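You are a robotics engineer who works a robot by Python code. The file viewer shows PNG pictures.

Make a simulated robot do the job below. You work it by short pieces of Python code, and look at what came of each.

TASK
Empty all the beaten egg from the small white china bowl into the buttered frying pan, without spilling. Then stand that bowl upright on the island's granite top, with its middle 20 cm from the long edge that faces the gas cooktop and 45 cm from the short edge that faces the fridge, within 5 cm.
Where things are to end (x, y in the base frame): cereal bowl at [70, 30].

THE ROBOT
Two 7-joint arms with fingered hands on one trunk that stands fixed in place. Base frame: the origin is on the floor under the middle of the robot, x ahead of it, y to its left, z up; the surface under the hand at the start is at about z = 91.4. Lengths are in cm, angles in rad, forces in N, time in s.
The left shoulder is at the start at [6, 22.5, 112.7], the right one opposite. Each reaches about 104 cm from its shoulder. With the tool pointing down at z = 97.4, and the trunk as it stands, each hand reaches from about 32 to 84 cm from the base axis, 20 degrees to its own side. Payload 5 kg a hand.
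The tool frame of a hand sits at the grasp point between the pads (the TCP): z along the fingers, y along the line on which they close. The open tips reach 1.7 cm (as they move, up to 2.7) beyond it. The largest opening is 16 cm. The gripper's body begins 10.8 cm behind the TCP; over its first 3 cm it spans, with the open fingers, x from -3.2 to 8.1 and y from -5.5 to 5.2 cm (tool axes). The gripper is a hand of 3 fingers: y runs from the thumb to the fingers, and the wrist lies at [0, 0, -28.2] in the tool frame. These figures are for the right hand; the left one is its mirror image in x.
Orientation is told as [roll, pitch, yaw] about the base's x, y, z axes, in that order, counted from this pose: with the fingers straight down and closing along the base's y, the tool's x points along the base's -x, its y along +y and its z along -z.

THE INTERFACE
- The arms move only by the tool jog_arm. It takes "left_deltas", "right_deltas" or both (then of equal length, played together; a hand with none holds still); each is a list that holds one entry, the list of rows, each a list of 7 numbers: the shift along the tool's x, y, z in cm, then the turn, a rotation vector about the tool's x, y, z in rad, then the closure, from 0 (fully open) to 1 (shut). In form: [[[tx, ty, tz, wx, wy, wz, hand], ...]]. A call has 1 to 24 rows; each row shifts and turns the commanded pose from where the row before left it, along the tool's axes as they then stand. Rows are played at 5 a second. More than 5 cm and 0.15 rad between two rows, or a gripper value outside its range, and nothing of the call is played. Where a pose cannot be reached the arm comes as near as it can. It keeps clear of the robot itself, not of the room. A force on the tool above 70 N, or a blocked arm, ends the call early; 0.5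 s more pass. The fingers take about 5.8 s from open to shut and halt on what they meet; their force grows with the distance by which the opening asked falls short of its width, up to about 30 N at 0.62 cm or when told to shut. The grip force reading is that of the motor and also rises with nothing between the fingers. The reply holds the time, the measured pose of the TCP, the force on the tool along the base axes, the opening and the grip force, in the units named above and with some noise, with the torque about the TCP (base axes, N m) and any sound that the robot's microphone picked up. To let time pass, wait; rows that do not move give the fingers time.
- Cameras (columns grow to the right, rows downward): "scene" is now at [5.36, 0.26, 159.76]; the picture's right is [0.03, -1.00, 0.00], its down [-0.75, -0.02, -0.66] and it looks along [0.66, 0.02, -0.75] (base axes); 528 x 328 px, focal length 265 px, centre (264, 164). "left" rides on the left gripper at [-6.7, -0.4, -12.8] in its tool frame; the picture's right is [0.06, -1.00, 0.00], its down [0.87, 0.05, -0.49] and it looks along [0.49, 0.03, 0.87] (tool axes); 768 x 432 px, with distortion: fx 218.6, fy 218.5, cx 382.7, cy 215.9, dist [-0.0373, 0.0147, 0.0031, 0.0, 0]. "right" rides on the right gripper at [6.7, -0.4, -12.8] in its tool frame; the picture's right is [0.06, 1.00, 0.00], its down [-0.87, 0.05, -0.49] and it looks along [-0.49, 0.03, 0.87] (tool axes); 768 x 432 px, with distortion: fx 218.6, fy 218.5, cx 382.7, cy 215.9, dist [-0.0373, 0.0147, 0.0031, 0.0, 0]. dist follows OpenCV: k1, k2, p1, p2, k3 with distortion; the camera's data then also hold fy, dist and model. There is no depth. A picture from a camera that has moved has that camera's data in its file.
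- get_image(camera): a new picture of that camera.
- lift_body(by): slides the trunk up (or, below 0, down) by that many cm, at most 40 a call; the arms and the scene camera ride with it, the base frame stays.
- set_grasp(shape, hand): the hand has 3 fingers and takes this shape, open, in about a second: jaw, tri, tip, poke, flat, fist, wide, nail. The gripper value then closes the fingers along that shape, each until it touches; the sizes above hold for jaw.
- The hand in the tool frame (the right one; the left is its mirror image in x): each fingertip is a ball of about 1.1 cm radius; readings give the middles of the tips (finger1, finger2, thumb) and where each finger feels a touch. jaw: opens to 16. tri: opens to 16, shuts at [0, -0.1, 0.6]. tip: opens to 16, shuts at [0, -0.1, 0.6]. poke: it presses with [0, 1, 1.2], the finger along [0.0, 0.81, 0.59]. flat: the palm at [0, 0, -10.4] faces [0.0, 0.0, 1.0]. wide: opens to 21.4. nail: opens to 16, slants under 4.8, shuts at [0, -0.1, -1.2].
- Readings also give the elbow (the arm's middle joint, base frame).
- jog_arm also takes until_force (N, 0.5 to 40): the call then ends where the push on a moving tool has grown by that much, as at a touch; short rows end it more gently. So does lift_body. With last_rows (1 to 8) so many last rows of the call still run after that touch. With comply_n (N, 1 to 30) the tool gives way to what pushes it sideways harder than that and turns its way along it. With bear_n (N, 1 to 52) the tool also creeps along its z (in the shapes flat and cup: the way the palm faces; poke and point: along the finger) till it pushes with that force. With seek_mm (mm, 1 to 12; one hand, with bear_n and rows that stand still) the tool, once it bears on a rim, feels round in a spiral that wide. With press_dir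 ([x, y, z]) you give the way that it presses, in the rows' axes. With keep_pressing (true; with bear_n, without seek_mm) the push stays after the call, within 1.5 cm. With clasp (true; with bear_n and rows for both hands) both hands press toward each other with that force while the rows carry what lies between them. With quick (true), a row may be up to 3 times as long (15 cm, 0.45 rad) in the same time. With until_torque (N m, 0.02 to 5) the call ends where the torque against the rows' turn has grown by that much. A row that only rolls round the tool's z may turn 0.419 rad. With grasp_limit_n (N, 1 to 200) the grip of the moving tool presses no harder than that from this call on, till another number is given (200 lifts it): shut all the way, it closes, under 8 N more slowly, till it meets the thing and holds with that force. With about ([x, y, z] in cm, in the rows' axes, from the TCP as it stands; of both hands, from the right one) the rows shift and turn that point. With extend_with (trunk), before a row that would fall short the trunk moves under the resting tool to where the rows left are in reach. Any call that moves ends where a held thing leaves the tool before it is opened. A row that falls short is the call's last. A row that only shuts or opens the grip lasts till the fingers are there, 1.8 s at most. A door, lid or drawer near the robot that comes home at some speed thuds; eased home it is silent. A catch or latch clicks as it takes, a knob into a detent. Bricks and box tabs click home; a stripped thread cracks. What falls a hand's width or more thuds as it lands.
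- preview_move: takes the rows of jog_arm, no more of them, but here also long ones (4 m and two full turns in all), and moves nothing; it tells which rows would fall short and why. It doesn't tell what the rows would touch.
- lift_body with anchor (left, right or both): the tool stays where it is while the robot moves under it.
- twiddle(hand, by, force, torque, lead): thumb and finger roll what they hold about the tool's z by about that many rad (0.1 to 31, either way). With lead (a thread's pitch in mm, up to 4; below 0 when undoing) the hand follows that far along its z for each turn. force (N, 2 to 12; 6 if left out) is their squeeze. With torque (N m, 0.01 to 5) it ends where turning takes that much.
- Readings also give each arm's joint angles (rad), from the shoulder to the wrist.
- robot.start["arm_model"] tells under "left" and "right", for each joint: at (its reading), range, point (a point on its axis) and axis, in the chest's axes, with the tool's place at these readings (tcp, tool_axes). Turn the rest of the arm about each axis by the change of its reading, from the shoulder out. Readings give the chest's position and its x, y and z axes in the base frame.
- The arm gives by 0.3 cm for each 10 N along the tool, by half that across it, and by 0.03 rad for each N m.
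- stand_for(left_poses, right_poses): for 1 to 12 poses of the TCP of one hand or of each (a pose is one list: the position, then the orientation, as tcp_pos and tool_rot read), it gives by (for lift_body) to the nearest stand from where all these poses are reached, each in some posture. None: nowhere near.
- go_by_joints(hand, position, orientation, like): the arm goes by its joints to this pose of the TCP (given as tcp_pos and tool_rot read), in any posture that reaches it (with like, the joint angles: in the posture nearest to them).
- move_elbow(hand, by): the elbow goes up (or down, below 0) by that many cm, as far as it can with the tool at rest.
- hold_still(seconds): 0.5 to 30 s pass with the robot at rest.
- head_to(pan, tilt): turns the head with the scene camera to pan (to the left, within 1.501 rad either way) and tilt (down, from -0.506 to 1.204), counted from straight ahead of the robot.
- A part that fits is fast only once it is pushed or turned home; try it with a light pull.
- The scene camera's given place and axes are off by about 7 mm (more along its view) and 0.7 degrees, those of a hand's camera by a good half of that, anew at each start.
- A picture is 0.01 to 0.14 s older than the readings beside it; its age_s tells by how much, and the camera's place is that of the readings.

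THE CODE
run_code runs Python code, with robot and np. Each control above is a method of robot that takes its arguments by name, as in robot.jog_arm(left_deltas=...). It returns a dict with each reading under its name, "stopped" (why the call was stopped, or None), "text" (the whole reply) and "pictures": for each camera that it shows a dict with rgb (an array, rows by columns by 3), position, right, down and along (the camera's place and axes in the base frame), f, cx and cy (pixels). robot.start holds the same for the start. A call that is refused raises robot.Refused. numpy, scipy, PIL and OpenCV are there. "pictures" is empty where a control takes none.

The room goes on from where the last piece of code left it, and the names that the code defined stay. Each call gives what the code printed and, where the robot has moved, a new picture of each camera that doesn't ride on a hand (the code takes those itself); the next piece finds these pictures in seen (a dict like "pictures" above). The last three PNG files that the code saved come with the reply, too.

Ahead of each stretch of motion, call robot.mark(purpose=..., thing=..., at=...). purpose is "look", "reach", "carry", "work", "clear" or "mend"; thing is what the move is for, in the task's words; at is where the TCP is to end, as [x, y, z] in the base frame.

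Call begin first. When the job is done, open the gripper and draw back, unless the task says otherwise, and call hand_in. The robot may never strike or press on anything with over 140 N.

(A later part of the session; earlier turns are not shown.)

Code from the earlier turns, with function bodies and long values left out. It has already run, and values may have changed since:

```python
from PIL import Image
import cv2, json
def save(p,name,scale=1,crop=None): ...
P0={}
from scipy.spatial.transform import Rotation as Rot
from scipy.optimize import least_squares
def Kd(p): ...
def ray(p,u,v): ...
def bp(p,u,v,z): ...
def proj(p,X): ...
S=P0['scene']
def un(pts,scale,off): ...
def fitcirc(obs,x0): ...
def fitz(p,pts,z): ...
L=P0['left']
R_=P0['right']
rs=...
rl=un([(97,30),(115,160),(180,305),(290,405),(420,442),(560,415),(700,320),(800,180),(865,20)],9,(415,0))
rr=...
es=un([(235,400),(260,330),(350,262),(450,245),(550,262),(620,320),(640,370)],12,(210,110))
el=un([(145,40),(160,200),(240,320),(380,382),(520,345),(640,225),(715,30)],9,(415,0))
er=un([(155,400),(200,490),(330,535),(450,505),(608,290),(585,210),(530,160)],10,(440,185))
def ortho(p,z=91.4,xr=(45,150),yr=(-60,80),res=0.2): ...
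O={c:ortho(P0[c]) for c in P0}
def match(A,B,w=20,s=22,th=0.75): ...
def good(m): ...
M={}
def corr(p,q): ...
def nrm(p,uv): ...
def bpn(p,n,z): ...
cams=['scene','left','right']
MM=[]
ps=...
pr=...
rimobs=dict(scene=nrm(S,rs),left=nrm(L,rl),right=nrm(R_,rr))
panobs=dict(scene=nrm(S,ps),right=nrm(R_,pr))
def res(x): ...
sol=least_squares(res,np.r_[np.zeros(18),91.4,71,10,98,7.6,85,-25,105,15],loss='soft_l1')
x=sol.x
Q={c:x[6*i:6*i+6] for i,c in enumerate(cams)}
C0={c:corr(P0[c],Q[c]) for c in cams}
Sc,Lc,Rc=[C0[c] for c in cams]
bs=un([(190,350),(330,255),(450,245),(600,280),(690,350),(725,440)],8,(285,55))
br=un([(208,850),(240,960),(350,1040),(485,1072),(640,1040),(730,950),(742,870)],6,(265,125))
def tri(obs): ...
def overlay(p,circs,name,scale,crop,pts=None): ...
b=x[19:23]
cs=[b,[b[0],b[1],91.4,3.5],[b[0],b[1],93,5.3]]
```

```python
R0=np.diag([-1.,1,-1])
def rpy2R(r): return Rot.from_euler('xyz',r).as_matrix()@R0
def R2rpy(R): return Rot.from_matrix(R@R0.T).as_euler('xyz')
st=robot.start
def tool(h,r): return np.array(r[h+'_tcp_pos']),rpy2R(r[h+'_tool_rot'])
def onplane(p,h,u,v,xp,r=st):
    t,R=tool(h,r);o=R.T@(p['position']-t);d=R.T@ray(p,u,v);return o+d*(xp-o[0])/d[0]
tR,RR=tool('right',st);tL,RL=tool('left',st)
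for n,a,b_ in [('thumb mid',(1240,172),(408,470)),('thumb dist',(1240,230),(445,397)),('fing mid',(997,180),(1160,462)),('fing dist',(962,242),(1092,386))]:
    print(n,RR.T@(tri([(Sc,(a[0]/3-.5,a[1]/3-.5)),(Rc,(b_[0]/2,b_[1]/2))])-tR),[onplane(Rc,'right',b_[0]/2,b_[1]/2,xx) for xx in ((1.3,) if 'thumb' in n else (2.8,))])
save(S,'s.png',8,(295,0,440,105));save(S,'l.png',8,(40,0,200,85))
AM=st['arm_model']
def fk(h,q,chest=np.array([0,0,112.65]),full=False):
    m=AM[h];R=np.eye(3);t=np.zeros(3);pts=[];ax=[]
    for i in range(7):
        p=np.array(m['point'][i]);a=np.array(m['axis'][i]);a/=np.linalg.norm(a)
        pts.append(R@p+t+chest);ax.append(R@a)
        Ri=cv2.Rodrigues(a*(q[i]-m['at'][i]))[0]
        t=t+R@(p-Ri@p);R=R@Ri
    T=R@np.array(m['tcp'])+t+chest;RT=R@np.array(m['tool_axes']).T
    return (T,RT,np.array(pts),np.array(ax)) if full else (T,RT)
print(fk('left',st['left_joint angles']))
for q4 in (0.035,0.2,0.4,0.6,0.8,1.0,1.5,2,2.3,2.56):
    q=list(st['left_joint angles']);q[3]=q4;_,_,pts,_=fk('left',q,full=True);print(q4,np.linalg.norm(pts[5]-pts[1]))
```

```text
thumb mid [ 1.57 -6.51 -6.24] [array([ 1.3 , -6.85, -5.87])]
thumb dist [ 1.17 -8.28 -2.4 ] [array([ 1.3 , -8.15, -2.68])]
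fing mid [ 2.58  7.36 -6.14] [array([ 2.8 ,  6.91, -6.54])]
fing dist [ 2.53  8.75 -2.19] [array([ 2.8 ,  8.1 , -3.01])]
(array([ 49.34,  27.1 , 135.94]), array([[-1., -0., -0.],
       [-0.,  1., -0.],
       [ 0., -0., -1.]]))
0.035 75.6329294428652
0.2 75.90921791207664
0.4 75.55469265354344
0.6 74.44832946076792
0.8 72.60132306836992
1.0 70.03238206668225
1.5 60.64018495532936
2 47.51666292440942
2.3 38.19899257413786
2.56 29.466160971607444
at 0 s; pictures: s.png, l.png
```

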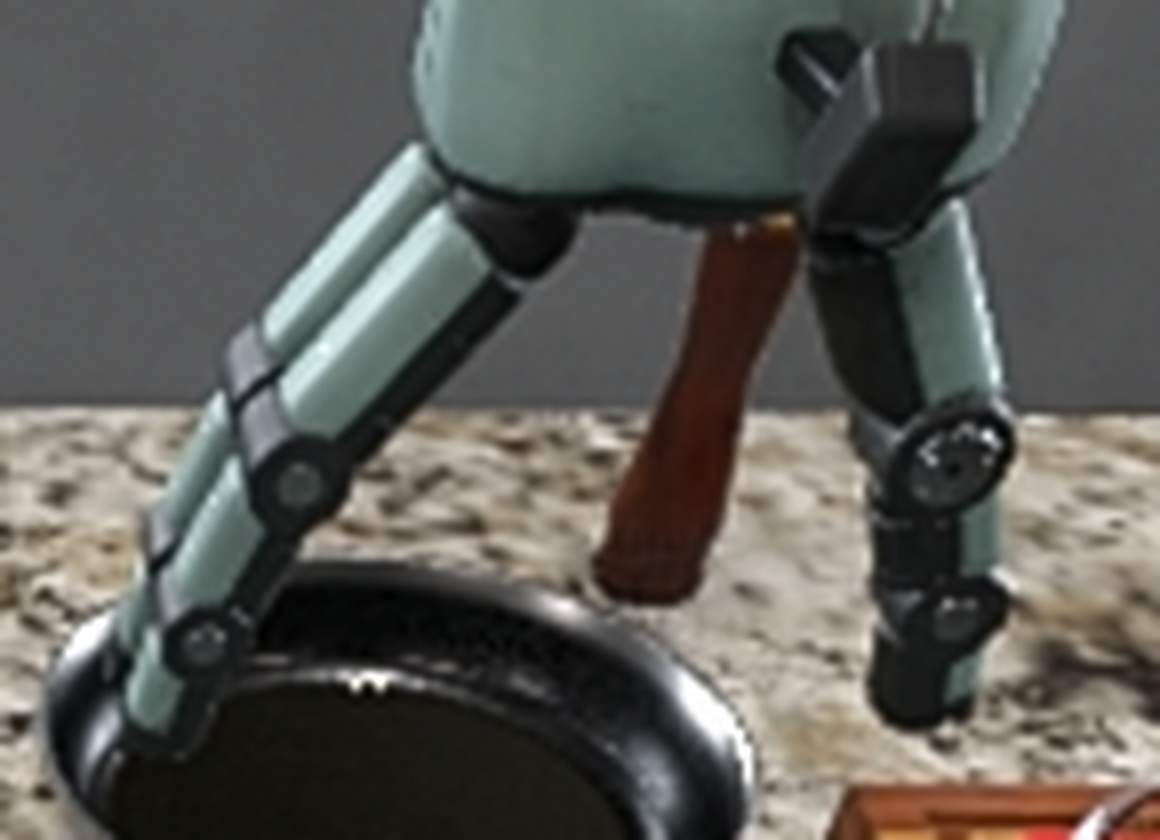

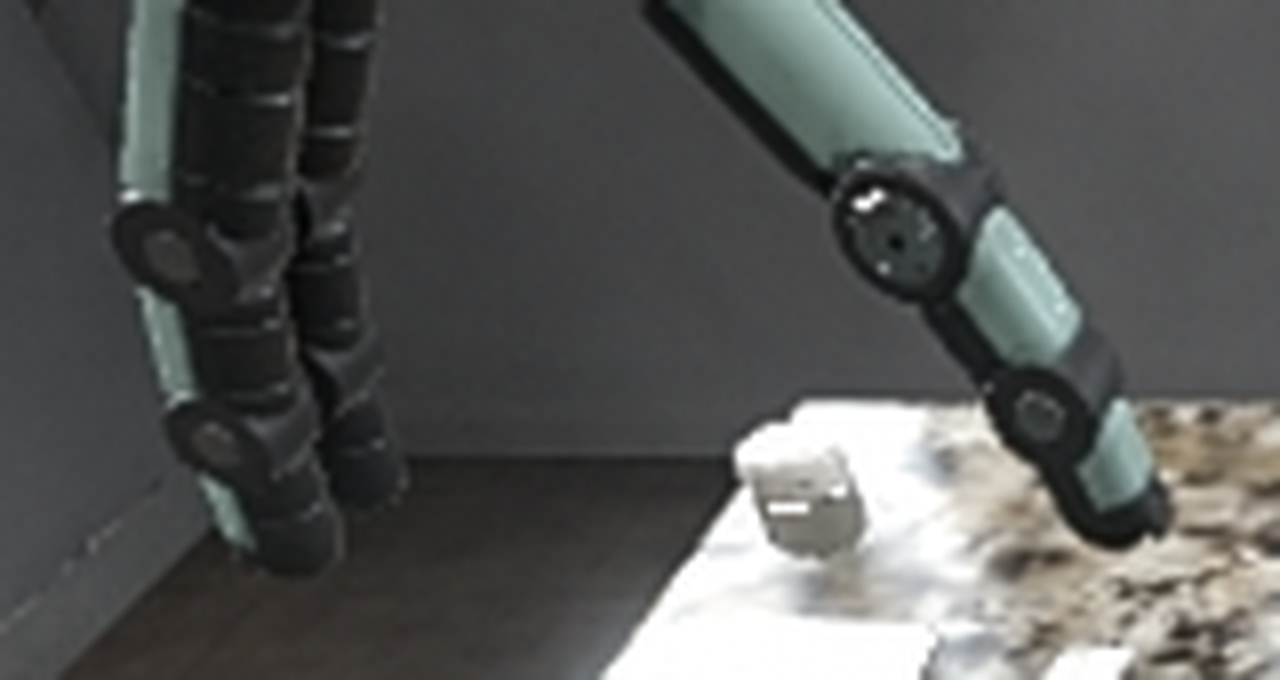

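```python
from scipy.interpolate import PchipInterpolator
prof=PchipInterpolator([0,0.4,1.6,3.5,5.2,6.7],[3.2,3.5,5.05,6.15,6.85,7.3])
hz=np.linspace(0,6.7,70);PR=np.c_[prof(hz),hz]   # mid-wall profile, half thickness 0.2
def finger(ytip):
    base=np.array([4,-11.]);pts=np.array([[7.0,-6.2],[8.4,-2.4],[9.1,0.6]])-base
    Lr=np.linalg.norm(pts[-1]);a=np.arcsin((ytip-4)/Lr)-np.arcsin(5.1/Lr)
    Rm=np.array([[np.cos(a),np.sin(a)],[-np.sin(a),np.cos(a)]]);p=pts@Rm.T+base
    return np.vstack([np.linspace(p[0],p[1],12),np.linspace(p[1],p[2],30)]),np.r_[np.full(12,1.2),np.full(30,1.1)]
def contact(th,dx,h,xo,sg):
    zt=np.array([np.cos(th),0,-np.sin(th)]);yt=np.array([0,1.,0]);xt=np.cross(yt,zt)
    lo,hi=5,11
    for _ in range(12):
        y=(lo+hi)/2;f,rad=finger(y)
        W=np.array([dx,0,h])+xo*xt+sg*f[:,:1]*yt+f[:,1:]*zt
        r=np.hypot(W[:,0],W[:,1]);D=np.hypot(r[:,None]-PR[:,0],W[:,2:3]-PR[:,1])-rad[:,None]-0.2
        if D.min()<0: lo=y
        else: hi=y
    i,j=np.unravel_index(D.argmin(),D.shape);c=np.r_[W[i,:2]/r[i]*PR[j,0],PR[j,1]];n=c-W[i];n/=np.linalg.norm(n)
    return c,n,y,f[i,1]
def quality(th,dx,h,v=False):
    T=contact(th,dx,h,0,-1);F=[contact(th,dx,h,s,1) for s in (-1.5,1.5)]
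    ang=lambda a,b:np.degrees(np.arccos(a@b/np.linalg.norm(b)))
    d=(F[0][0]+F[1][0])/2-T[0]
    a=[ang(T[1],d)]+[ang(f[1],-d) for f in F]
    if v:
        for k in (T,*F): print('   ',k[0],k[1],round(k[2],2),round(k[3],2))
    return a
for th in (20,30,40,50):
    print('pitch',th)
    for h in (4.5,5,5.5,6,6.5):
        print(h,[ '%d/%d/%d'%tuple(quality(np.radians(th),dx,h)) for dx in (-1,-0.5,0,0.5,1,1.5)])
quality(np.radians(30),0,5.6,True)
```

```text
pitch 20
4.5 ['27/24/28', '29/25/30', '30/25/32', '29/29/32', '30/33/33', '25/38/34']
5 ['24/18/27', '28/30/30', '26/30/32', '22/34/32', '21/39/33', '21/38/35']
5.5 ['23/24/27', '20/25/31', '17/29/33', '16/32/31', '20/47/32', '23/47/34']
6 ['16/28/32', '14/31/30', '16/36/32', '19/39/32', '24/40/34', '30/44/33']
6.5 ['10/44/28', '10/43/27', '27/42/32', '27/46/30', '33/48/28', '33/52/25']
pitch 30
4.5 ['31/25/35', '25/29/34', '23/27/34', '22/34/35', '20/32/35', '25/32/36']
5 ['23/16/34', '19/18/35', '19/36/32', '21/36/33', '26/35/33', '25/35/30']
5.5 ['17/19/33', '17/20/34', '21/24/33', '21/25/31', '27/30/29', '27/33/26']
6 ['13/21/31', '23/23/33', '23/28/29', '23/30/25', '31/35/25', '31/38/23']
6.5 ['11/30/28', '12/30/25', '16/33/22', '18/35/20', '22/38/21', '44/42/22']
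pitch 40
4.5 ['23/26/36', '21/24/35', '23/23/34', '22/23/31', '22/33/28', '30/33/26']
5 ['19/15/35', '21/17/34', '20/16/30', '20/19/27', '29/43/25', '29/43/23']
5.5 ['20/16/33', '19/19/29', '18/19/26', '18/22/23', '27/25/22', '27/28/26']
6 ['12/15/28', '11/18/25', '12/22/22', '13/25/20', '36/27/26', '37/30/25']
6.5 ['10/18/24', '11/22/21', '13/25/19', '15/28/17', '19/31/23', '22/37/22']
pitch 50
4.5 ['21/27/32', '19/27/29', '18/27/25', '27/27/23', '27/27/28', '27/27/28']
5 ['23/13/31', '22/16/28', '22/16/26', '22/19/25', '22/23/23', '22/26/23']
5.5 ['28/15/28', '28/15/25', '28/18/23', '28/22/21', '29/22/19', '29/25/18']
6 ['12/14/23', '12/18/21', '14/21/18', '14/22/24', '17/25/23', '17/29/23']
6.5 ['11/17/21', '10/17/17', '13/21/14', '16/25/29', '16/28/30', '20/32/30']
    [-2.02 -7.01  6.7 ] [ 0.27  0.94 -0.21] 9.18 -2.78
    [0.19 7.3  6.7 ] [-0.02 -0.92 -0.39] 8.77 -0.61
    [-3.55  6.35  6.6 ] [ 0.48 -0.85  0.21] 8.73 -4.01
at 0 s; pictures: none, as the robot has not moved
```

```python
from scipy.spatial.transform import Slerp
rad=np.radians
def Rz(a): return Rot.from_euler('z',a).as_matrix()
def graspR(az,th,flip):
    z=np.array([np.cos(th),0,-np.sin(th)]);y=np.array([0,-1. if flip else 1.,0])
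    return Rz(az)@np.stack([np.cross(y,z),y,z],1)
ZT=91.4;HB=6.87;RB=7.5
B0=np.array([70.73,10.05,ZT])
def pose_upright(B,az,th,flip,dx=-0.3,h=5.7):
    return B+Rz(az)@np.array([dx,0,h]),graspR(az,th,flip)
def pose_pour(lip,paz,tilt,beta,th,flip,dx=-0.3,h=5.7):
    # pour direction azimuth paz, hand azimuth paz-beta
    d=Rz(paz)@np.array([1.,0,0]);ax=np.cross([0,0,1.],d);T=Rot.from_rotvec(ax*tilt).as_matrix()
    t,R=pose_upright(-d*RB-np.array([0,0,HB]),paz-beta,th,flip,dx,h)
    return np.array(lip)+T@t,T@R
def rows_from(cur,poses,g):
    rows=[];t,R=cur
    for i,(t2,R2) in enumerate(poses):
        rows.append([*map(float,R.T@(t2-t)),*map(float,Rot.from_matrix(R.T@R2).as_rotvec()),float(g[i] if np.ndim(g) else g)]);t,R=t2,R2
    return rows
def ik(h,t,R,q,chest=np.array([0,0,112.65])):
    q=np.array(q,float);rg=np.array(AM[h]['range'])
    for _ in range(40):
        T,RT,pts,ax=fk(h,q,chest,True);e=np.r_[(t-T)/30,Rot.from_matrix(R@RT.T).as_rotvec()]
        if np.linalg.norm(e)<1e-4:break
        J=np.vstack([np.cross(ax,T-pts).T/30,ax.T]);q=np.clip(q+J.T@np.linalg.solve(J@J.T+1e-3*np.eye(6),e),rg[:,0],rg[:,1])
    return q,np.linalg.norm(e),pts
def interp(a,b,n):
    s=Slerp([0,1],Rot.from_matrix([a[1],b[1]]));return [(a[0]+(b[0]-a[0])*k,s(k).as_matrix()) for k in np.linspace(0,1,n+1)[1:]]
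th=rad(42)
def plan(flip,paz,beta,az0,lip0,lip1):
    g=pose_upright(B0,rad(az0),th,flip)
    K=[(g[0]-g[1][:,2]*8+[0,0,5],g[1]),g,(g[0]+[0,0,14],g[1])]
    for tl in (0,30,55,75,95,120):
        k=np.clip((tl-30)/90,0,1);lip=np.array(lip0)*(1-k)+np.array(lip1)*k+[0,0,5 if tl==0 else 0]
        K.append(pose_pour(lip,rad(paz),rad(tl),rad(beta),th,flip))
    K.append(K[5]);K.append(K[3])
    e=pose_upright(np.array([70,30,ZT]),rad(40),th,flip);K+=[(e[0]+[0,0,12],e[1]),e]
    return K
for args in [(True,100,40,35,(84,-27,109),(84,-24,107)),(True,115,35,35,(85,-27,109),(84,-24,107)),(False,-100,-40,10,(84,-21,109),(84,-24,107)),(True,-105,-35,10,(84,-21,109),(84,-24,107))]:
    K=plan(*args);print(args);cur=(tR,RR);q=st['right_joint angles']
    for k in K:
        for p in interp(cur,k,12): q,e,pts=ik('right',*p,q)
        cur=k;print(k[0],q,round(e,3),'elb',pts[3],'wr',pts[5],round(np.linalg.norm(pts[5]-pts[1]),1))
    try: print(robot.preview_move(right_deltas=[rows_from((tR,RR),K,0)])['text'])
    except robot.Refused as ex: print(ex)
```

```text
0.62 -0.35  1.76  0.3   0.16  1.  ] 0.0 elb [ 26.2  -17.31 147.2 ] wr [ 53.33  -2.15 129.95] 54.3
[ 85.15 -34.65 112.83] [ 0.31  1.17  0.52  0.06 -0.66  1.97 -0.38] 0.081 elb [ 39.54 -40.6  125.88] wr [ 72.97 -50.9  132.16] 75.3
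[ 85.07 -34.2  111.85] [ 0.38  0.88  0.68  0.76 -1.01  1.38  0.  ] 0.0 elb [ 37.42 -39.74 131.17] wr [ 72.59 -40.95 136.2 ] 73.0
[ 84.75 -31.51 114.11] [ 0.17  0.75  0.48  1.04 -1.32  1.23  0.3 ] 0.0 elb [ 35.63 -34.99 137.02] wr [ 70.4  -27.71 138.06] 69.4
[ 84.35 -28.62 115.16] [-0.05  0.73  0.29  1.19 -1.64  1.26  0.52] 0.0 elb [ 35.56 -29.55 139.2 ] wr [ 68.66 -17.12 135.55] 66.9
[ 83.9  -25.35 115.36] [-0.26  0.8   0.09  1.29 -1.95  1.39  0.65] 0.0 elb [ 36.49 -23.21 139.07] wr [ 67.14  -7.82 129.71] 65.1
[ 83.31 -21.23 114.28] [-0.46  0.99 -0.15  1.33 -2.25  1.61  0.7 ] 0.0 elb [ 38.21 -14.38 135.55] wr [ 65.83   0.42 118.76] 64.4
[ 84.75 -31.51 114.11] [ 0.17  0.75  0.48  1.04 -1.31  1.23  0.3 ] 0.0 elb [ 35.62 -34.98 137.03] wr [ 70.4  -27.71 138.06] 69.4
[ 85.15 -34.65 112.83] [ 0.5   1.04  0.96  0.5  -0.87  1.66 -0.14] 0.062 elb [ 42.91 -35.84 121.97] wr [ 73.18 -51.57 131.97] 75.7
[ 69.77  29.81 109.1 ] [-0.63  0.92  0.14  1.37 -1.09  0.43  2.19] 0.0 elb [ 33.34 -10.29 139.71] wr [ 53.74  16.33 127.95] 63.4
[69.77 29.81 97.1 ] [-0.83  1.08 -0.26  1.46 -1.15  0.02  2.67] 0.0 elb [ 31.75  -2.59 136.5 ] wr [ 53.74  16.33 115.96] 61.6
right hand would fall short: row 4, 5, 11 (row 4: the arm is stretched; short by 2.0 cm and 0.017 rad; another posture of the arm reaches the last pose; with extend_with the robot looks for a place from which the rows are in reach)
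right fingertips at the last pose, as now bent (base frame): [[76.8, 23.9, 97.8], [75.2, 22.6, 95.6], [64.2, 37.1, 96.8]]
(True, 115, 35, 35, (85, -27, 109), (84, -24, 107))
[ 65.61   6.47 107.45] [-0.63  0.52 -0.23  1.99  0.33 -0.04  1.  ] 0.0 elb [ 25.3  -21.46 148.08] wr [ 48.46  -5.56 126.3 ] 47.7
[70.48  9.88 97.1 ] [-0.45  0.79 -0.06  1.86  0.31 -0.22  1.05] 0.0 elb [ 34.32 -18.52 141.12] wr [ 53.33  -2.15 115.95] 51.6
[ 70.48   9.88 111.1 ] [-0.74  0.62 -0.35  1.76  0.3   0.16  1.  ] 0.0 elb [ 26.2  -17.31 147.2 ] wr [ 53.33  -2.15 129.95] 54.3
[ 88.12 -34.09 112.83] [ 2.25  1.51 -2.57  2.57 -2.86 -0.5   3.  ] 3.658 elb [-18.94 -42.76  88.25] wr [-18.77 -34.38 122.8 ] 29.3
[ 87.93 -33.68 111.86] [ 2.25  1.24 -2.57  2.57 -2.86 -0.26  2.92] 3.386 elb [-20.84 -52.07 106.91] wr [-12.64 -30.35 133.83] 29.3
[ 86.85 -31.13 114.12] [ 0.25  1.42  2.36  0.76  1.36 -2.26 -2.29] 0.0 elb [ 44.75 -32.2  118.24] wr [ 73.6  -31.12 138.99] 73.1
[ 85.67 -28.41 115.18] [ 0.3   1.55  2.21  1.16  1.26 -2.39 -2.14] 0.0 elb [ 45.2  -31.99 112.58] wr [ 68.96 -21.   136.63] 67.4
[ 84.33 -25.35 115.37] [ 0.34  1.62  2.01  1.42  1.07 -2.44 -2.1 ] 0.0 elb [ 45.08 -31.67 108.76] wr [ 64.87 -12.04 130.81] 62.5
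[ 82.64 -21.48 114.29] [ 0.38  1.66  1.67  1.58  0.78 -2.43 -2.07] 0.0 elb [ 44.57 -32.17 105.88] wr [ 61.23  -3.98 119.71] 58.7
[ 86.85 -31.13 114.12] [ 0.25  1.43  2.36  0.76  1.36 -2.26 -2.29] 0.0 elb [ 44.78 -32.12 118.21] wr [ 73.6  -31.12 138.99] 73.1
[ 88.12 -34.09 112.83] [ 2.25 -1.26 -2.57  1.55 -2.86  2.86  0.58] 3.807 elb [ -3.87 -43.82 145.46] wr [  4.4   -9.86 139.02] 29.3
[ 69.77  29.81 109.1 ] [-0.19  1.93  2.14  1.37  1.16 -1.95 -0.53] 0.0 elb [ 43.    -8.44 104.84] wr [ 53.72  16.35 127.95] 63.4
[69.77 29.81 97.1 ] [-0.04  2.06  1.94  1.46  1.03 -1.73 -0.57] 0.0 elb [ 41.96 -11.86  97.79] wr [ 53.72  16.35 115.95] 61.6
right hand would fall short: row 4, 5, 6, 11, 12 (row 4: the arm is stretched; short by 11.2 cm and 0.192 rad; another posture of the arm reaches the last pose; with extend_with the robot looks for a place from which the rows are in reach)
right fingertips at the last pose, as now bent (base frame): [[76.8, 23.9, 97.8], [75.2, 22.6, 95.6], [64.2, 37.1, 96.8]]
(False, -100, -40, 10, (84, -21, 109), (84, -24, 107))
[ 64.58   8.97 107.45] [-0.59  0.61  0.12  1.95 -1.88  0.74  0.06] 0.0 elb [ 27.65 -18.94 146.52] wr [ 43.96   5.33 126.32] 49.0
[70.43 10.   97.1 ] [-0.51  0.86  0.08  1.82 -2.15  0.7   0.29] 0.0 elb [ 34.71 -15.02 140.01] wr [ 49.82   6.37 115.97] 52.6
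[ 70.43  10.   111.1 ] [-0.55  0.67  0.13  1.72 -1.66  0.73 -0.24] 0.0 elb [ 29.43 -18.42 145.25] wr [ 49.82   6.36 129.96] 55.2
[ 85.15 -13.35 112.83] [-0.47  1.34 -0.29  0.26 -1.46  1.86 -0.77] 0.011 elb [ 42.51  -7.93 121.75] wr [ 74.26   4.67 131.59] 75.9
[ 85.07 -13.8  111.85] [-2.25 -1.2  -1.59  1.45 -2.86  2.48 -0.38] 1.561 elb [ 32.59 -52.5  117.1 ] wr [ 64.44 -38.66 124.68] 61.8
[ 84.75 -16.49 114.11] [-2.25 -1.11 -1.57  1.35 -2.19  1.76 -0.02] 1.077 elb [ 31.64 -52.57 120.71] wr [ 64.27 -42.06 130.12] 63.9
[ 84.35 -19.38 115.16] [-2.25 -1.1  -1.57  1.28 -1.77  1.35  0.04] 0.659 elb [ 31.58 -52.57 120.93] wr [ 64.74 -44.25 130.66] 65.2
[ 83.9  -22.65 115.36] [-2.25 -1.17 -1.55  1.26 -1.37  1.06 -0.03] 0.239 elb [ 32.23 -52.56 118.56] wr [ 65.69 -45.06 127.91] 65.6
[ 83.31 -26.77 114.28] [-2.19 -1.43 -1.38  1.27 -1.1   0.93 -0.2 ] 0.0 elb [ 32.11 -52.96 108.47] wr [ 65.83 -48.42 118.73] 65.5
[ 84.75 -16.49 114.11] [-2.25 -1.11 -1.58  1.35 -2.18  1.76 -0.02] 1.077 elb [ 31.59 -52.57 120.88] wr [ 64.27 -42.06 130.12] 63.9
[ 85.15 -13.35 112.83] [-2.25 -0.64 -1.38  1.99 -2.58  2.86 -0.71] 2.85 elb [ 29.02 -53.46 124.4 ] wr [ 57.21 -50.14 102.99] 59.0
[ 69.77  29.81 109.1 ] [-2.25 -1.47 -1.6   2.12 -2.83  2.03 -0.92] 2.028 elb [ 34.15 -50.76 106.72] wr [ 49.57 -19.94 115.43] 43.7
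[69.77 29.81 97.1 ] [-2.25 -1.47 -1.81  2.13 -2.86  1.85 -0.8 ] 1.944 elb [ 34.12 -50.61 105.89] wr [ 49.13 -18.44 107.76] 43.6
right hand would fall short: row 4 (row 4: the arm is stretched; short by 0.4 cm and 0.017 rad; another posture of the arm reaches the last pose; with extend_with the robot looks for a place from which the rows are in reach)
right fingertips at the last pose, as now bent (base frame): [[63.6, 36.4, 95.5], [65.2, 37.7, 97.7], [76.0, 23.1, 96.8]]
(True, -105, -35, 10, (84, -21, 109), (84, -24, 107))
[ 64.58   8.97 107.45] [-1.36  0.85 -0.93  1.95 -0.29  0.05  2.33] 0.0 elb [ 15.75  -2.65 146.42] wr [ 43.96   5.31 126.31] 49.0
[70.43 10.   97.1 ] [-1.16  1.08 -0.83  1.82 -0.21 -0.13  2.41] 0.0 elb [ 23.29   2.41 139.29] wr [ 49.81   6.34 115.96] 52.6
[ 70.43  10.   111.1 ] [-1.19  0.82 -0.8   1.72 -0.38  0.23  2.23] 0.0 elb [ 20.25  -4.99 146.11] wr [ 49.81   6.34 129.95] 55.2
[ 85.84 -13.47 112.83] [-0.58  1.39 -0.23  0.27 -0.37  0.86  3.  ] 0.646 elb [ 44.57 -12.18 118.46] wr [ 76.34   0.82 127.68] 75.6
[ 85.72 -13.91 111.86] [-0.33  1.35 -0.48  0.03 -0.88  1.93  2.46] 0.058 elb [ 44.28 -13.68 121.85] wr [ 76.01  -5.6  135.68] 75.6
[ 85.23 -16.57 114.12] [-0.24  0.81 -0.13  0.91 -0.57  1.16  2.88] 0.0 elb [ 37.04 -24.26 138.37] wr [ 72.17 -18.89 138.98] 71.3
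[ 84.65 -19.43 115.18] [ 0.03  0.68  0.1   1.12 -0.24  0.91  2.79] 0.0 elb [ 34.19 -32.84 139.6 ] wr [ 69.46 -29.63 136.62] 68.2
[ 83.96 -22.65 115.37] [0.39 0.67 0.42 1.25 0.13 0.77 2.52] 0.0 elb [ 32.16 -41.14 137.05] wr [ 67.1  -39.12 130.81] 65.9
[ 83.09 -26.72 114.29] [0.78 0.85 0.8  1.32 0.46 0.79 2.15] 0.0 elb [ 30.67 -50.23 128.45] wr [ 65.03 -47.66 119.71] 64.6
[ 85.23 -16.57 114.12] [-0.25  0.81 -0.15  0.91 -0.56  1.16  2.87] 0.0 elb [ 37.01 -24.12 138.41] wr [ 72.16 -18.89 138.98] 71.3
[ 85.84 -13.47 112.83] [-0.38  1.59 -0.86  0.03 -1.09  2.32  2.1 ] 0.304 elb [ 38.68  -4.94 128.53] wr [ 71.68   7.8  131.97] 74.9
[ 69.77  29.81 109.1 ] [-0.7   0.92  0.03  1.37 -0.91  0.37  2.09] 0.0 elb [ 32.13  -9.04 140.31] wr [ 53.74  16.33 127.95] 63.4
[69.77 29.81 97.1 ] [-0.84  1.08 -0.27  1.46 -0.88  0.01  2.41] 0.0 elb [ 31.63  -2.43 136.51] wr [ 53.74  16.33 115.96] 61.6
right hand would fall short: row 4, 5, 11, 12 (row 4: the arm is stretched; short by 3.8 cm and 0.192 rad; another posture of the arm reaches the last pose; with extend_with the robot looks for a place from which the rows are in reach)
right fingertips at the last pose, as now bent (base frame): [[76.8, 23.9, 97.8], [75.3, 22.6, 95.6], [64.2, 37.1, 96.8]]
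at 0 s; pictures: scene
```

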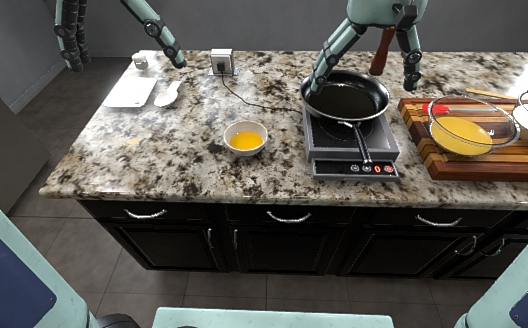

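```python
AZ0=rad(60);PAZ=rad(87);BETA=rad(40);AZE=rad(70)
G=pose_upright(B0,AZ0,th,True)
PRE=(G[0]-G[1][:,2]*5+[0,0,5],G[1])
K=[*interp((tR,RR),PRE,4),G,(G[0]+[0,0,14],G[1])]
for tl in (0,30,55,75,95,120):
    k=np.clip((tl-30)/90,0,1);lip=np.array([84.5,-27,109])*(1-k)+np.array([84.5,-25.5,107])*k+[0,0,5 if tl==0 else 0]
    K.append(pose_pour(lip,PAZ,rad(tl),BETA,th,True))
K.append(pose_pour([80,-12,114],PAZ,rad(50),BETA,th,True))
E=pose_upright(np.array([70,30,ZT]),AZE,th,True);K+=[(E[0]+[0,-15,14],E[1]),E]
cur=(tR,RR);q=st['right_joint angles']
for k in K:
    for p in interp(cur,k,12): q,e,pts=ik('right',*p,q)
    cur=k;print(k[0],q,round(e,3),'elb',pts[3],'wr',pts[5],round(np.linalg.norm(pts[5]-pts[1]),1))
print(robot.preview_move(right_deltas=[rows_from((tR,RR),K,0)])['text'])
# volume against tilt
g_=np.mgrid[-7.5:7.5:.15,-7.5:7.5:.15,0.6:6.85:.15].reshape(3,-1).T
g_=g_[np.hypot(g_[:,0],g_[:,1])<prof(np.minimum(g_[:,2],6.7))-0.22]
print('egg ml',(g_[:,2]<3.5).sum()*.15**3)
for tl in range(20,85,5):
    a=rad(tl);print(tl,round(((g_[:,2]-6.87)*np.cos(a)-(g_[:,0]-7.2)*np.sin(a)<0).sum()*.15**3),end='; ')
```

```text
[ 55.1  -10.66 124.54] [-0.19  0.39  0.23  1.32 -0.76  1.88 -1.25] 0.0 elb [ 24.33 -30.63 147.67] wr [ 57.04 -17.35 151.85] 64.6
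[ 59.64  -4.92 118.18] [-0.13  0.46  0.2   1.43 -0.37  1.46 -0.7 ] 0.0 elb [ 27.01 -30.91 146.06] wr [ 60.   -17.99 143.14] 62.2
[ 64.18   0.83 111.81] [-0.12  0.53  0.16  1.6   0.01  0.94 -0.23] 0.0 elb [ 29.2  -30.48 144.68] wr [ 59.95 -16.47 133.65] 58.2
[ 68.72   6.57 105.45] [-0.14  0.64  0.18  1.74  0.45  0.37  0.13] 0.0 elb [ 32.75 -28.66 142.22] wr [ 58.25 -11.57 124.29] 54.6
[70.58  9.79 97.1 ] [-0.07  0.84  0.27  1.69  0.51  0.21  0.07] 0.0 elb [ 38.25 -27.56 136.36] wr [ 60.11  -8.35 115.95] 56.0
[ 70.58   9.79 111.1 ] [-0.32  0.64  0.03  1.59  0.37  0.53  0.25] 0.0 elb [ 31.66 -24.62 143.72] wr [ 60.11  -8.35 129.95] 58.5
[ 83.9  -34.71 112.83] [ 0.28  0.78 -0.04  0.86  0.16  1.3  -0.16] 0.0 elb [ 35.75 -39.46 133.97] wr [ 69.61 -50.03 131.68] 71.9
[ 83.93 -34.26 111.85] [-0.04  0.72 -0.3   0.99 -0.18  1.08  0.05] 0.0 elb [ 35.32 -31.91 138.72] wr [ 70.24 -38.02 136.2 ] 70.2
[ 84.03 -31.96 114.11] [-0.36  0.79 -0.57  1.02 -0.52  1.06  0.27] 0.0 elb [ 35.48 -22.96 140.19] wr [ 70.9  -25.03 138.06] 69.8
[ 84.14 -29.37 115.16] [-0.56  0.93 -0.76  1.02 -0.75  1.11  0.39] 0.0 elb [ 36.02 -15.14 138.59] wr [ 71.43 -14.63 135.55] 69.8
[ 84.28 -26.4  115.36] [-0.69  1.12 -0.93  0.99 -0.93  1.18  0.45] 0.0 elb [ 36.72  -7.8  134.3 ] wr [ 71.89  -5.55 129.71] 70.1
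[ 84.46 -22.64 114.28] [-0.75  1.4  -1.09  0.93 -1.12  1.31  0.46] 0.0 elb [ 37.6   -1.06 125.71] wr [ 72.29   2.38 118.76] 71.1
[ 79.5  -17.85 119.17] [-0.63  0.74 -0.63  1.1  -0.53  1.17  0.42] 0.0 elb [ 31.   -17.42 143.92] wr [ 66.27 -13.03 143.58] 68.4
[ 69.9   14.72 111.1 ] [-0.33  0.73  0.08  1.45  0.29  0.69  0.15] 0.0 elb [ 34.13 -22.57 141.58] wr [ 62.73  -4.97 129.95] 61.9
[69.9  29.72 97.1 ] [-0.45  1.11  0.11  1.27  0.4   0.42  0.23] 0.0 elb [ 39.71 -11.75 132.04] wr [ 62.73  10.03 115.95] 65.5
every row is in reach
right fingertips at the last pose, as now bent (base frame): [[79.0, 28.1, 97.8], [78.3, 26.2, 95.6], [61.5, 33.2, 96.8]]
egg ml 238.28849999999997
20 344; 25 270; 30 203; 35 146; 40 102; 45 66; 50 43; 55 23; 60 10; 65 2; 70 0; 75 0; 80 0;
at 0 s; pictures: scene
```

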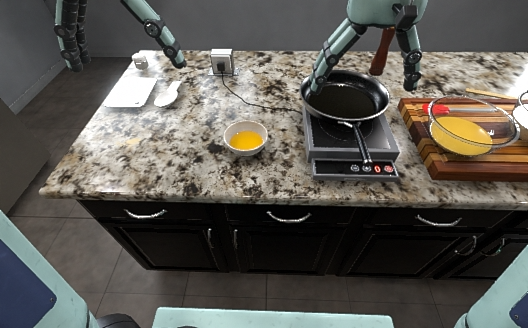

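```python
def ease(n,a=0.25):
    t=np.linspace(0,1,2001);v=np.minimum(1,np.minimum(t,1-t)/a);v=0.5-0.5*np.cos(np.pi*v);s=np.cumsum(v);s=(s-s[0])/(s[-1]-s[0])
    return np.interp(np.linspace(0,1,n+1)[1:],t,s)
def line(a,b,n,acc=0.25):
    s=Slerp([0,1],Rot.from_matrix([a[1],b[1]]));return [(a[0]+(b[0]-a[0])*k,s(k).as_matrix()) for k in ease(n,acc)]
def show(r):
    print('stopped',r['stopped']);print('\n'.join(l for l in r['text'].split('\n') if not l.startswith('left') and not l.startswith('chest axes')))
CUR=(tR,RR)
def play(poses,g,**kw):
    global CUR,last
    rows=rows_from(CUR,poses,g);a=np.array(rows)
    assert np.linalg.norm(a[:,:3],axis=1).max()<5 and np.linalg.norm(a[:,3:6],axis=1).max()<0.15,(np.linalg.norm(a[:,:3],axis=1).max(),np.linalg.norm(a[:,3:6],axis=1).max())
    last=robot.jog_arm(right_deltas=[rows],**kw);CUR=poses[-1]
    m=tool('right',last);print('pose err',m[0]-CUR[0],np.degrees(Rot.from_matrix(m[1]@CUR[1].T).as_rotvec()))
    if last['stopped']: CUR=m
    return last
def pic(c): return corr(robot.get_image(camera=c)['pictures'][c],Q[c])
path=line(CUR,PRE,21,0.22)
for t,R in path[::3]+path[-1:]: print(t+R@[0,12,-1],t+R@[0,-12,-1])
assert min(min((t+R@[1.5,12,-1])[2],(t+R@[0,-12,-1])[2]) for t,R in path)>103
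robot.mark(purpose='reach',thing='small white china bowl',at=list(map(float,G[0])))
show(robot.set_grasp(shape='wide',hand='right'))
show(play(path,np.linspace(0,0.1,21)))
H1=pic('right');S1=pic('scene')
overlay(H1,[b,[70.7,10.02,94.9,5.93]],'r.png',2,(0,0,768,432));save(S1,'s.png',3)
```

```text
[ 50.67  -4.36 131.89] [ 50.54 -28.36 131.81]
[ 54.95  -2.41 130.27] [ 50.04 -25.82 128.24]
[ 62.33  -0.27 126.9 ] [ 49.34 -19.92 122.24]
[ 68.8    0.42 122.73] [ 49.44 -12.53 116.96]
[ 73.85   0.23 117.7 ] [ 50.84  -4.17 112.5 ]
[ 77.2   -0.16 111.87] [ 53.85   4.49 108.84]
[ 78.64  -0.12 106.73] [ 57.47  11.19 106.38]
[ 78.74  -0.07 106.11] [ 57.96  11.93 106.11]
stopped None
time_s: 0.9
right_tcp_pos: [50.56, -16.44, 130.91]
right_tool_rot: [0.001, 0.002, -0.001]
right_contact_force: [-0.3, -0.1, 0.2]
right_wrist_torque: [0.0, -0.01, -0.03]
right_opening: 21.04
right_gripper_force: 0.1
right_shape: wide
right_fingertips: [[1.45, 11.63, -1.16], [-1.55, 11.68, -1.11], [0.01, -11.95, -1.54]]
right_joint angles: [-0.264, 0.271, 0.253, 1.311, -1.126, 2.157, -1.84]
right_elbow: [19.59, -30.98, 149.69]
trunk travel left (down, up): [-51.5, 7.5]
chest position: [-0.05, 0.02, 112.62]
head pan, tilt: [0.031, 0.85]
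pose err [0.05 0.06 0.05] [ 0.18 -0.06 -0.05]
stopped None
time_s: 5.7
right_tcp_pos: [68.77, 6.63, 105.5]
right_tool_rot: [-0.001, 0.841, -2.096]
right_contact_force: [0.1, -0.2, -0.5]
right_wrist_torque: [0.01, -0.02, -0.03]
right_opening: 19.38
right_gripper_force: 0.0
right_shape: wide
right_fingertips: [[1.47, 10.7, -0.39], [-1.48, 10.79, -0.46], [0.06, -10.81, -0.58]]
right_joint angles: [-0.131, 0.642, 0.185, 1.745, 0.456, 0.37, 0.126]
right_elbow: [32.88, -28.95, 141.96]
right joints allow a turn about the tool's z of: [3.491, -4.363]
trunk travel left (down, up): [-51.5, 7.5]
chest position: [-0.05, 0.03, 112.62]
head pan, tilt: [0.031, 0.85]
at 6 s; pictures: scene, r.png, s.png
```

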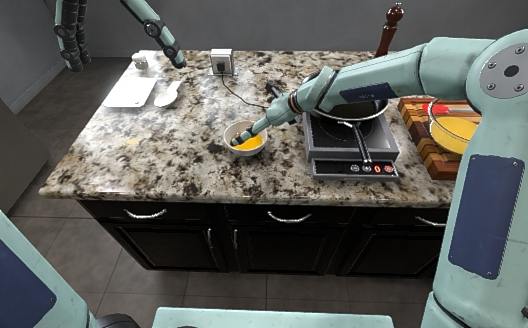

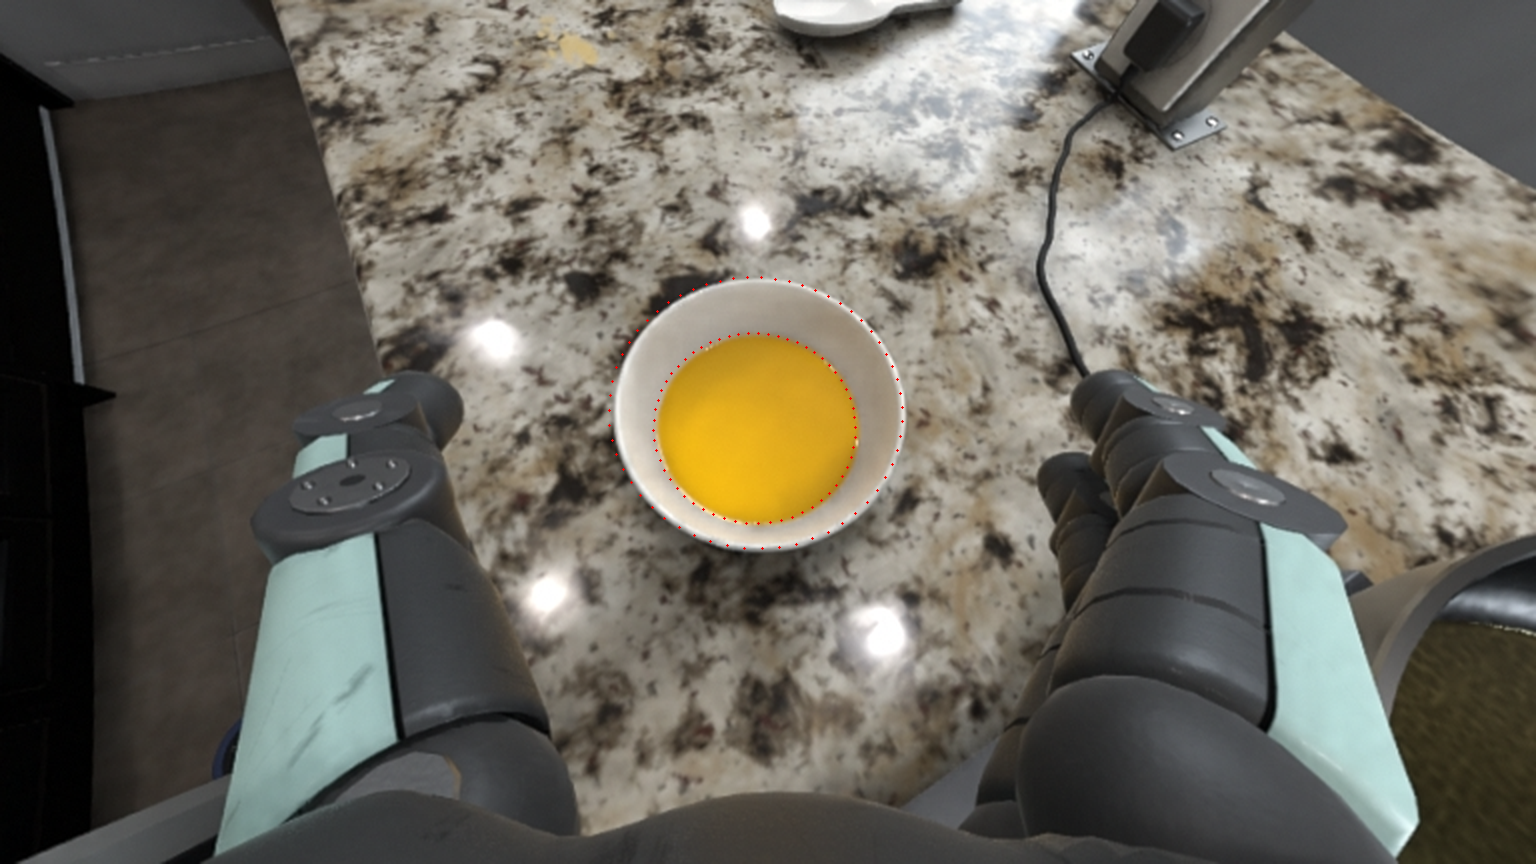

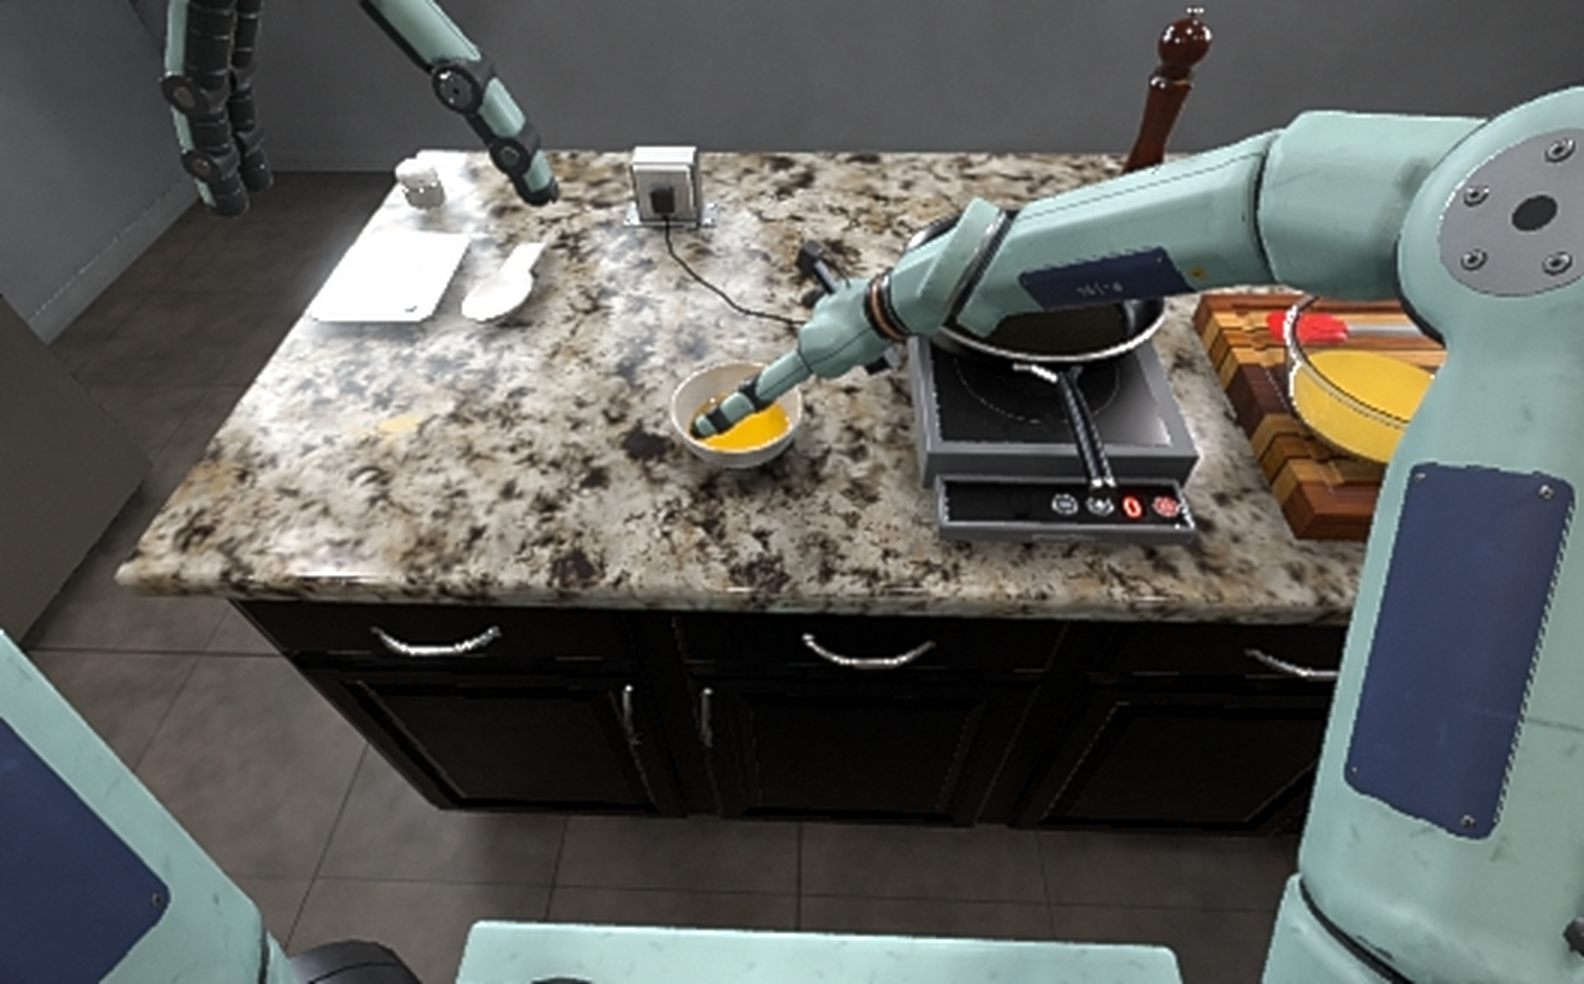

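```python
rh=un([(613,412),(640,335),(700,290),(760,278),(830,297),(885,345),(906,415),(885,485),(830,535),(760,551),(690,535),(635,488)],2,(0,0))
f=fitz(H1,rh,98.27);print(f)
B0=np.array([f[0],f[1],ZT])
G=pose_upright(B0,AZ0,th,True)
show(play(line(CUR,G,8,0.4),np.linspace(0.11,0.18,8)))
H2=pic('right');S2=pic('scene')
overlay(H2,[[*B0[:2],98.27,7.5]],'r.png',2,(0,0,768,432));save(S2,'s.png',10,(200,85,310,175))
```

```text
[70.85  9.88  7.55]
pose err [0.05 0.03 0.05] [ 0.18 -0.06  0.07]
stopped None
time_s: 7.7
right_tcp_pos: [70.75, 9.65, 97.15]
right_tool_rot: [-0.001, 0.841, -2.094]
right_contact_force: [0.4, -0.4, 0.4]
right_wrist_torque: [-0.01, -0.01, 0.01]
right_opening: 17.43
right_gripper_force: 0.0
right_shape: wide
right_fingertips: [[1.55, 9.85, 0.22], [-1.59, 9.86, 0.27], [-0.01, -9.84, 0.09]]
right_joint angles: [-0.066, 0.841, 0.272, 1.686, 0.503, 0.215, 0.072]
right_elbow: [38.28, -27.72, 136.5]
right joints allow a turn about the tool's z of: [3.665, -4.538]
trunk travel left (down, up): [-51.5, 7.5]
chest position: [-0.05, 0.02, 112.62]
head pan, tilt: [0.031, 0.85]
at 8 s; pictures: scene, r.png, s.png
```

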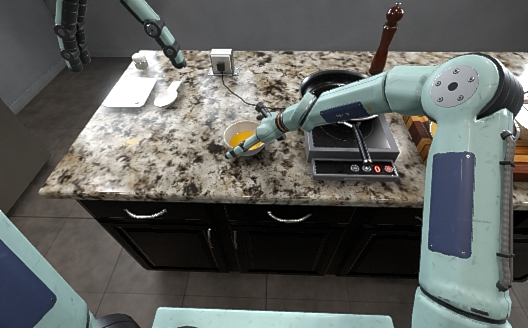

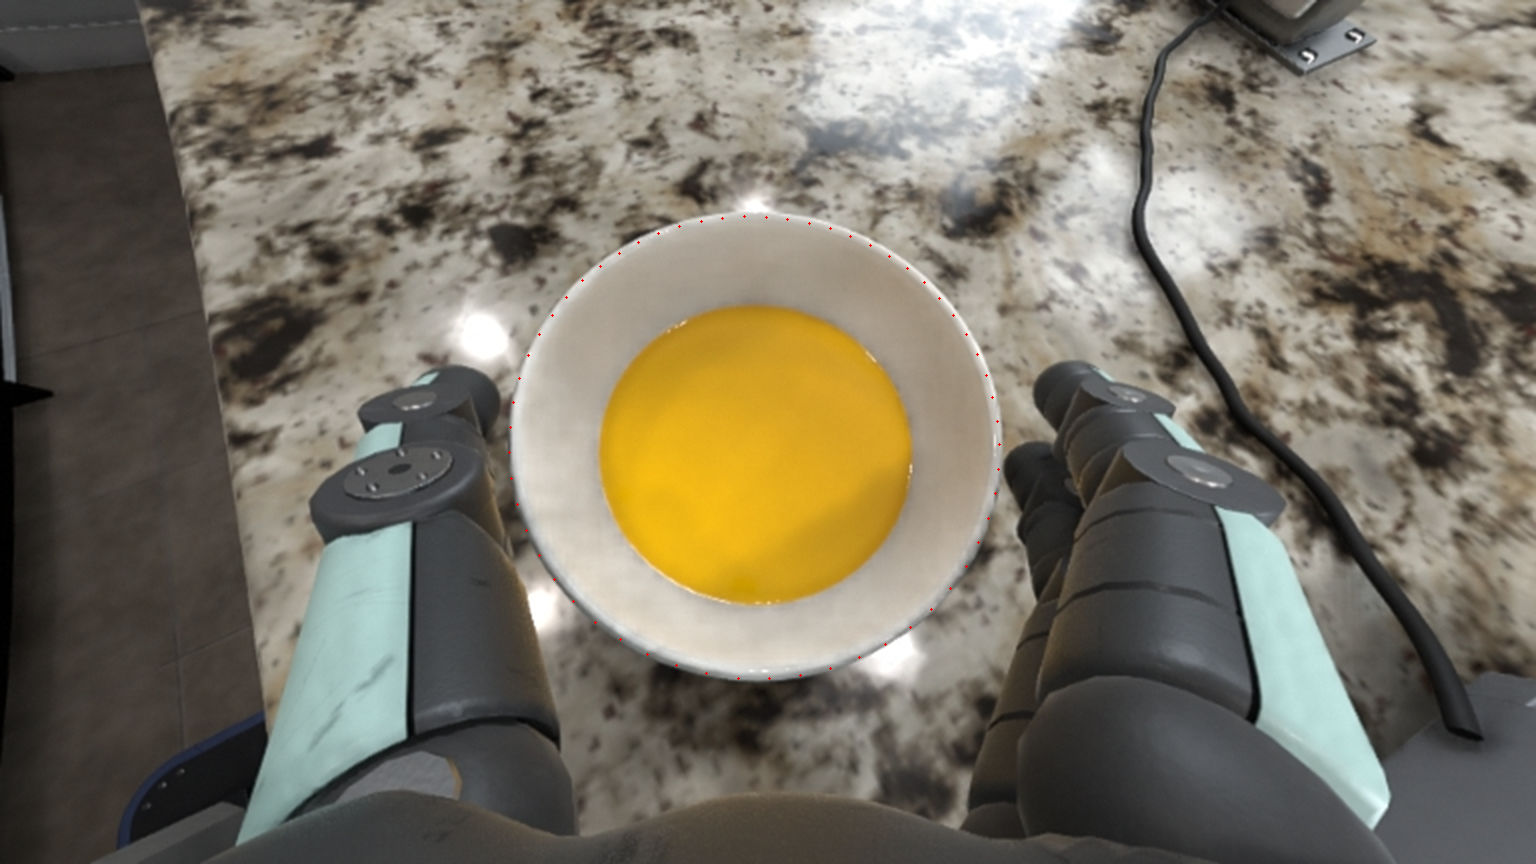

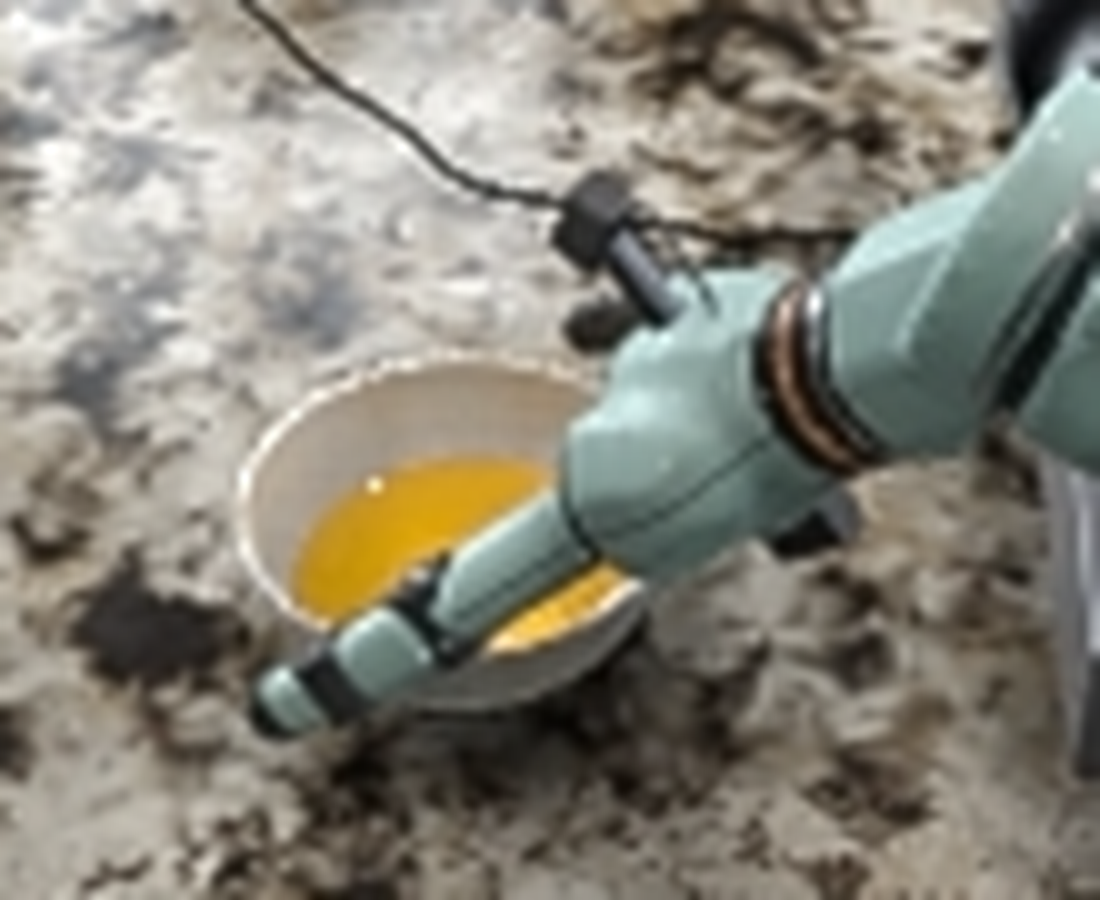

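```python
show(play([CUR]*7,[0.22,0.26,0.30,0.36,0.36,0.36,0.36],grasp_limit_n=18))
H3=pic('right');S3=pic('scene')
overlay(H3,[[*B0[:2],98.27,7.5]],'r.png',2,(0,0,768,432));save(S3,'s.png',10,(200,85,310,175))
```

```text
pose err [-0.01  0.19  0.16] [ 0.14 -0.13 -0.02]
stopped None
time_s: 10.8
right_tcp_pos: [70.69, 9.81, 97.26]
right_tool_rot: [0.001, 0.841, -2.094]
right_contact_force: [-2.0, 0.2, 1.3]
right_mean force: [-1.04, 0.46, 0.5]
right_wrist_torque: [0.0, 0.01, -0.01]
right_opening: 15.45
right_gripper_force: 17.7
right_shape: wide
right_fingertips: [[1.46, 8.26, 0.97], [-1.48, 8.42, 0.79], [0.01, -8.46, 0.73]]
right_touch: [[1.27, 7.52, -0.03], [-1.29, 7.66, 0.76], [-0.22, -7.19, -1.58]]
right_joint angles: [-0.066, 0.84, 0.272, 1.688, 0.504, 0.215, 0.072]
right_elbow: [38.08, -27.7, 136.33]
right joints allow a turn about the tool's z of: [3.665, -4.538]
trunk travel left (down, up): [-51.5, 7.5]
chest position: [-0.07, 0.03, 112.62]
head pan, tilt: [0.031, 0.85]
at 11 s; pictures: scene, r.png, s.png
```

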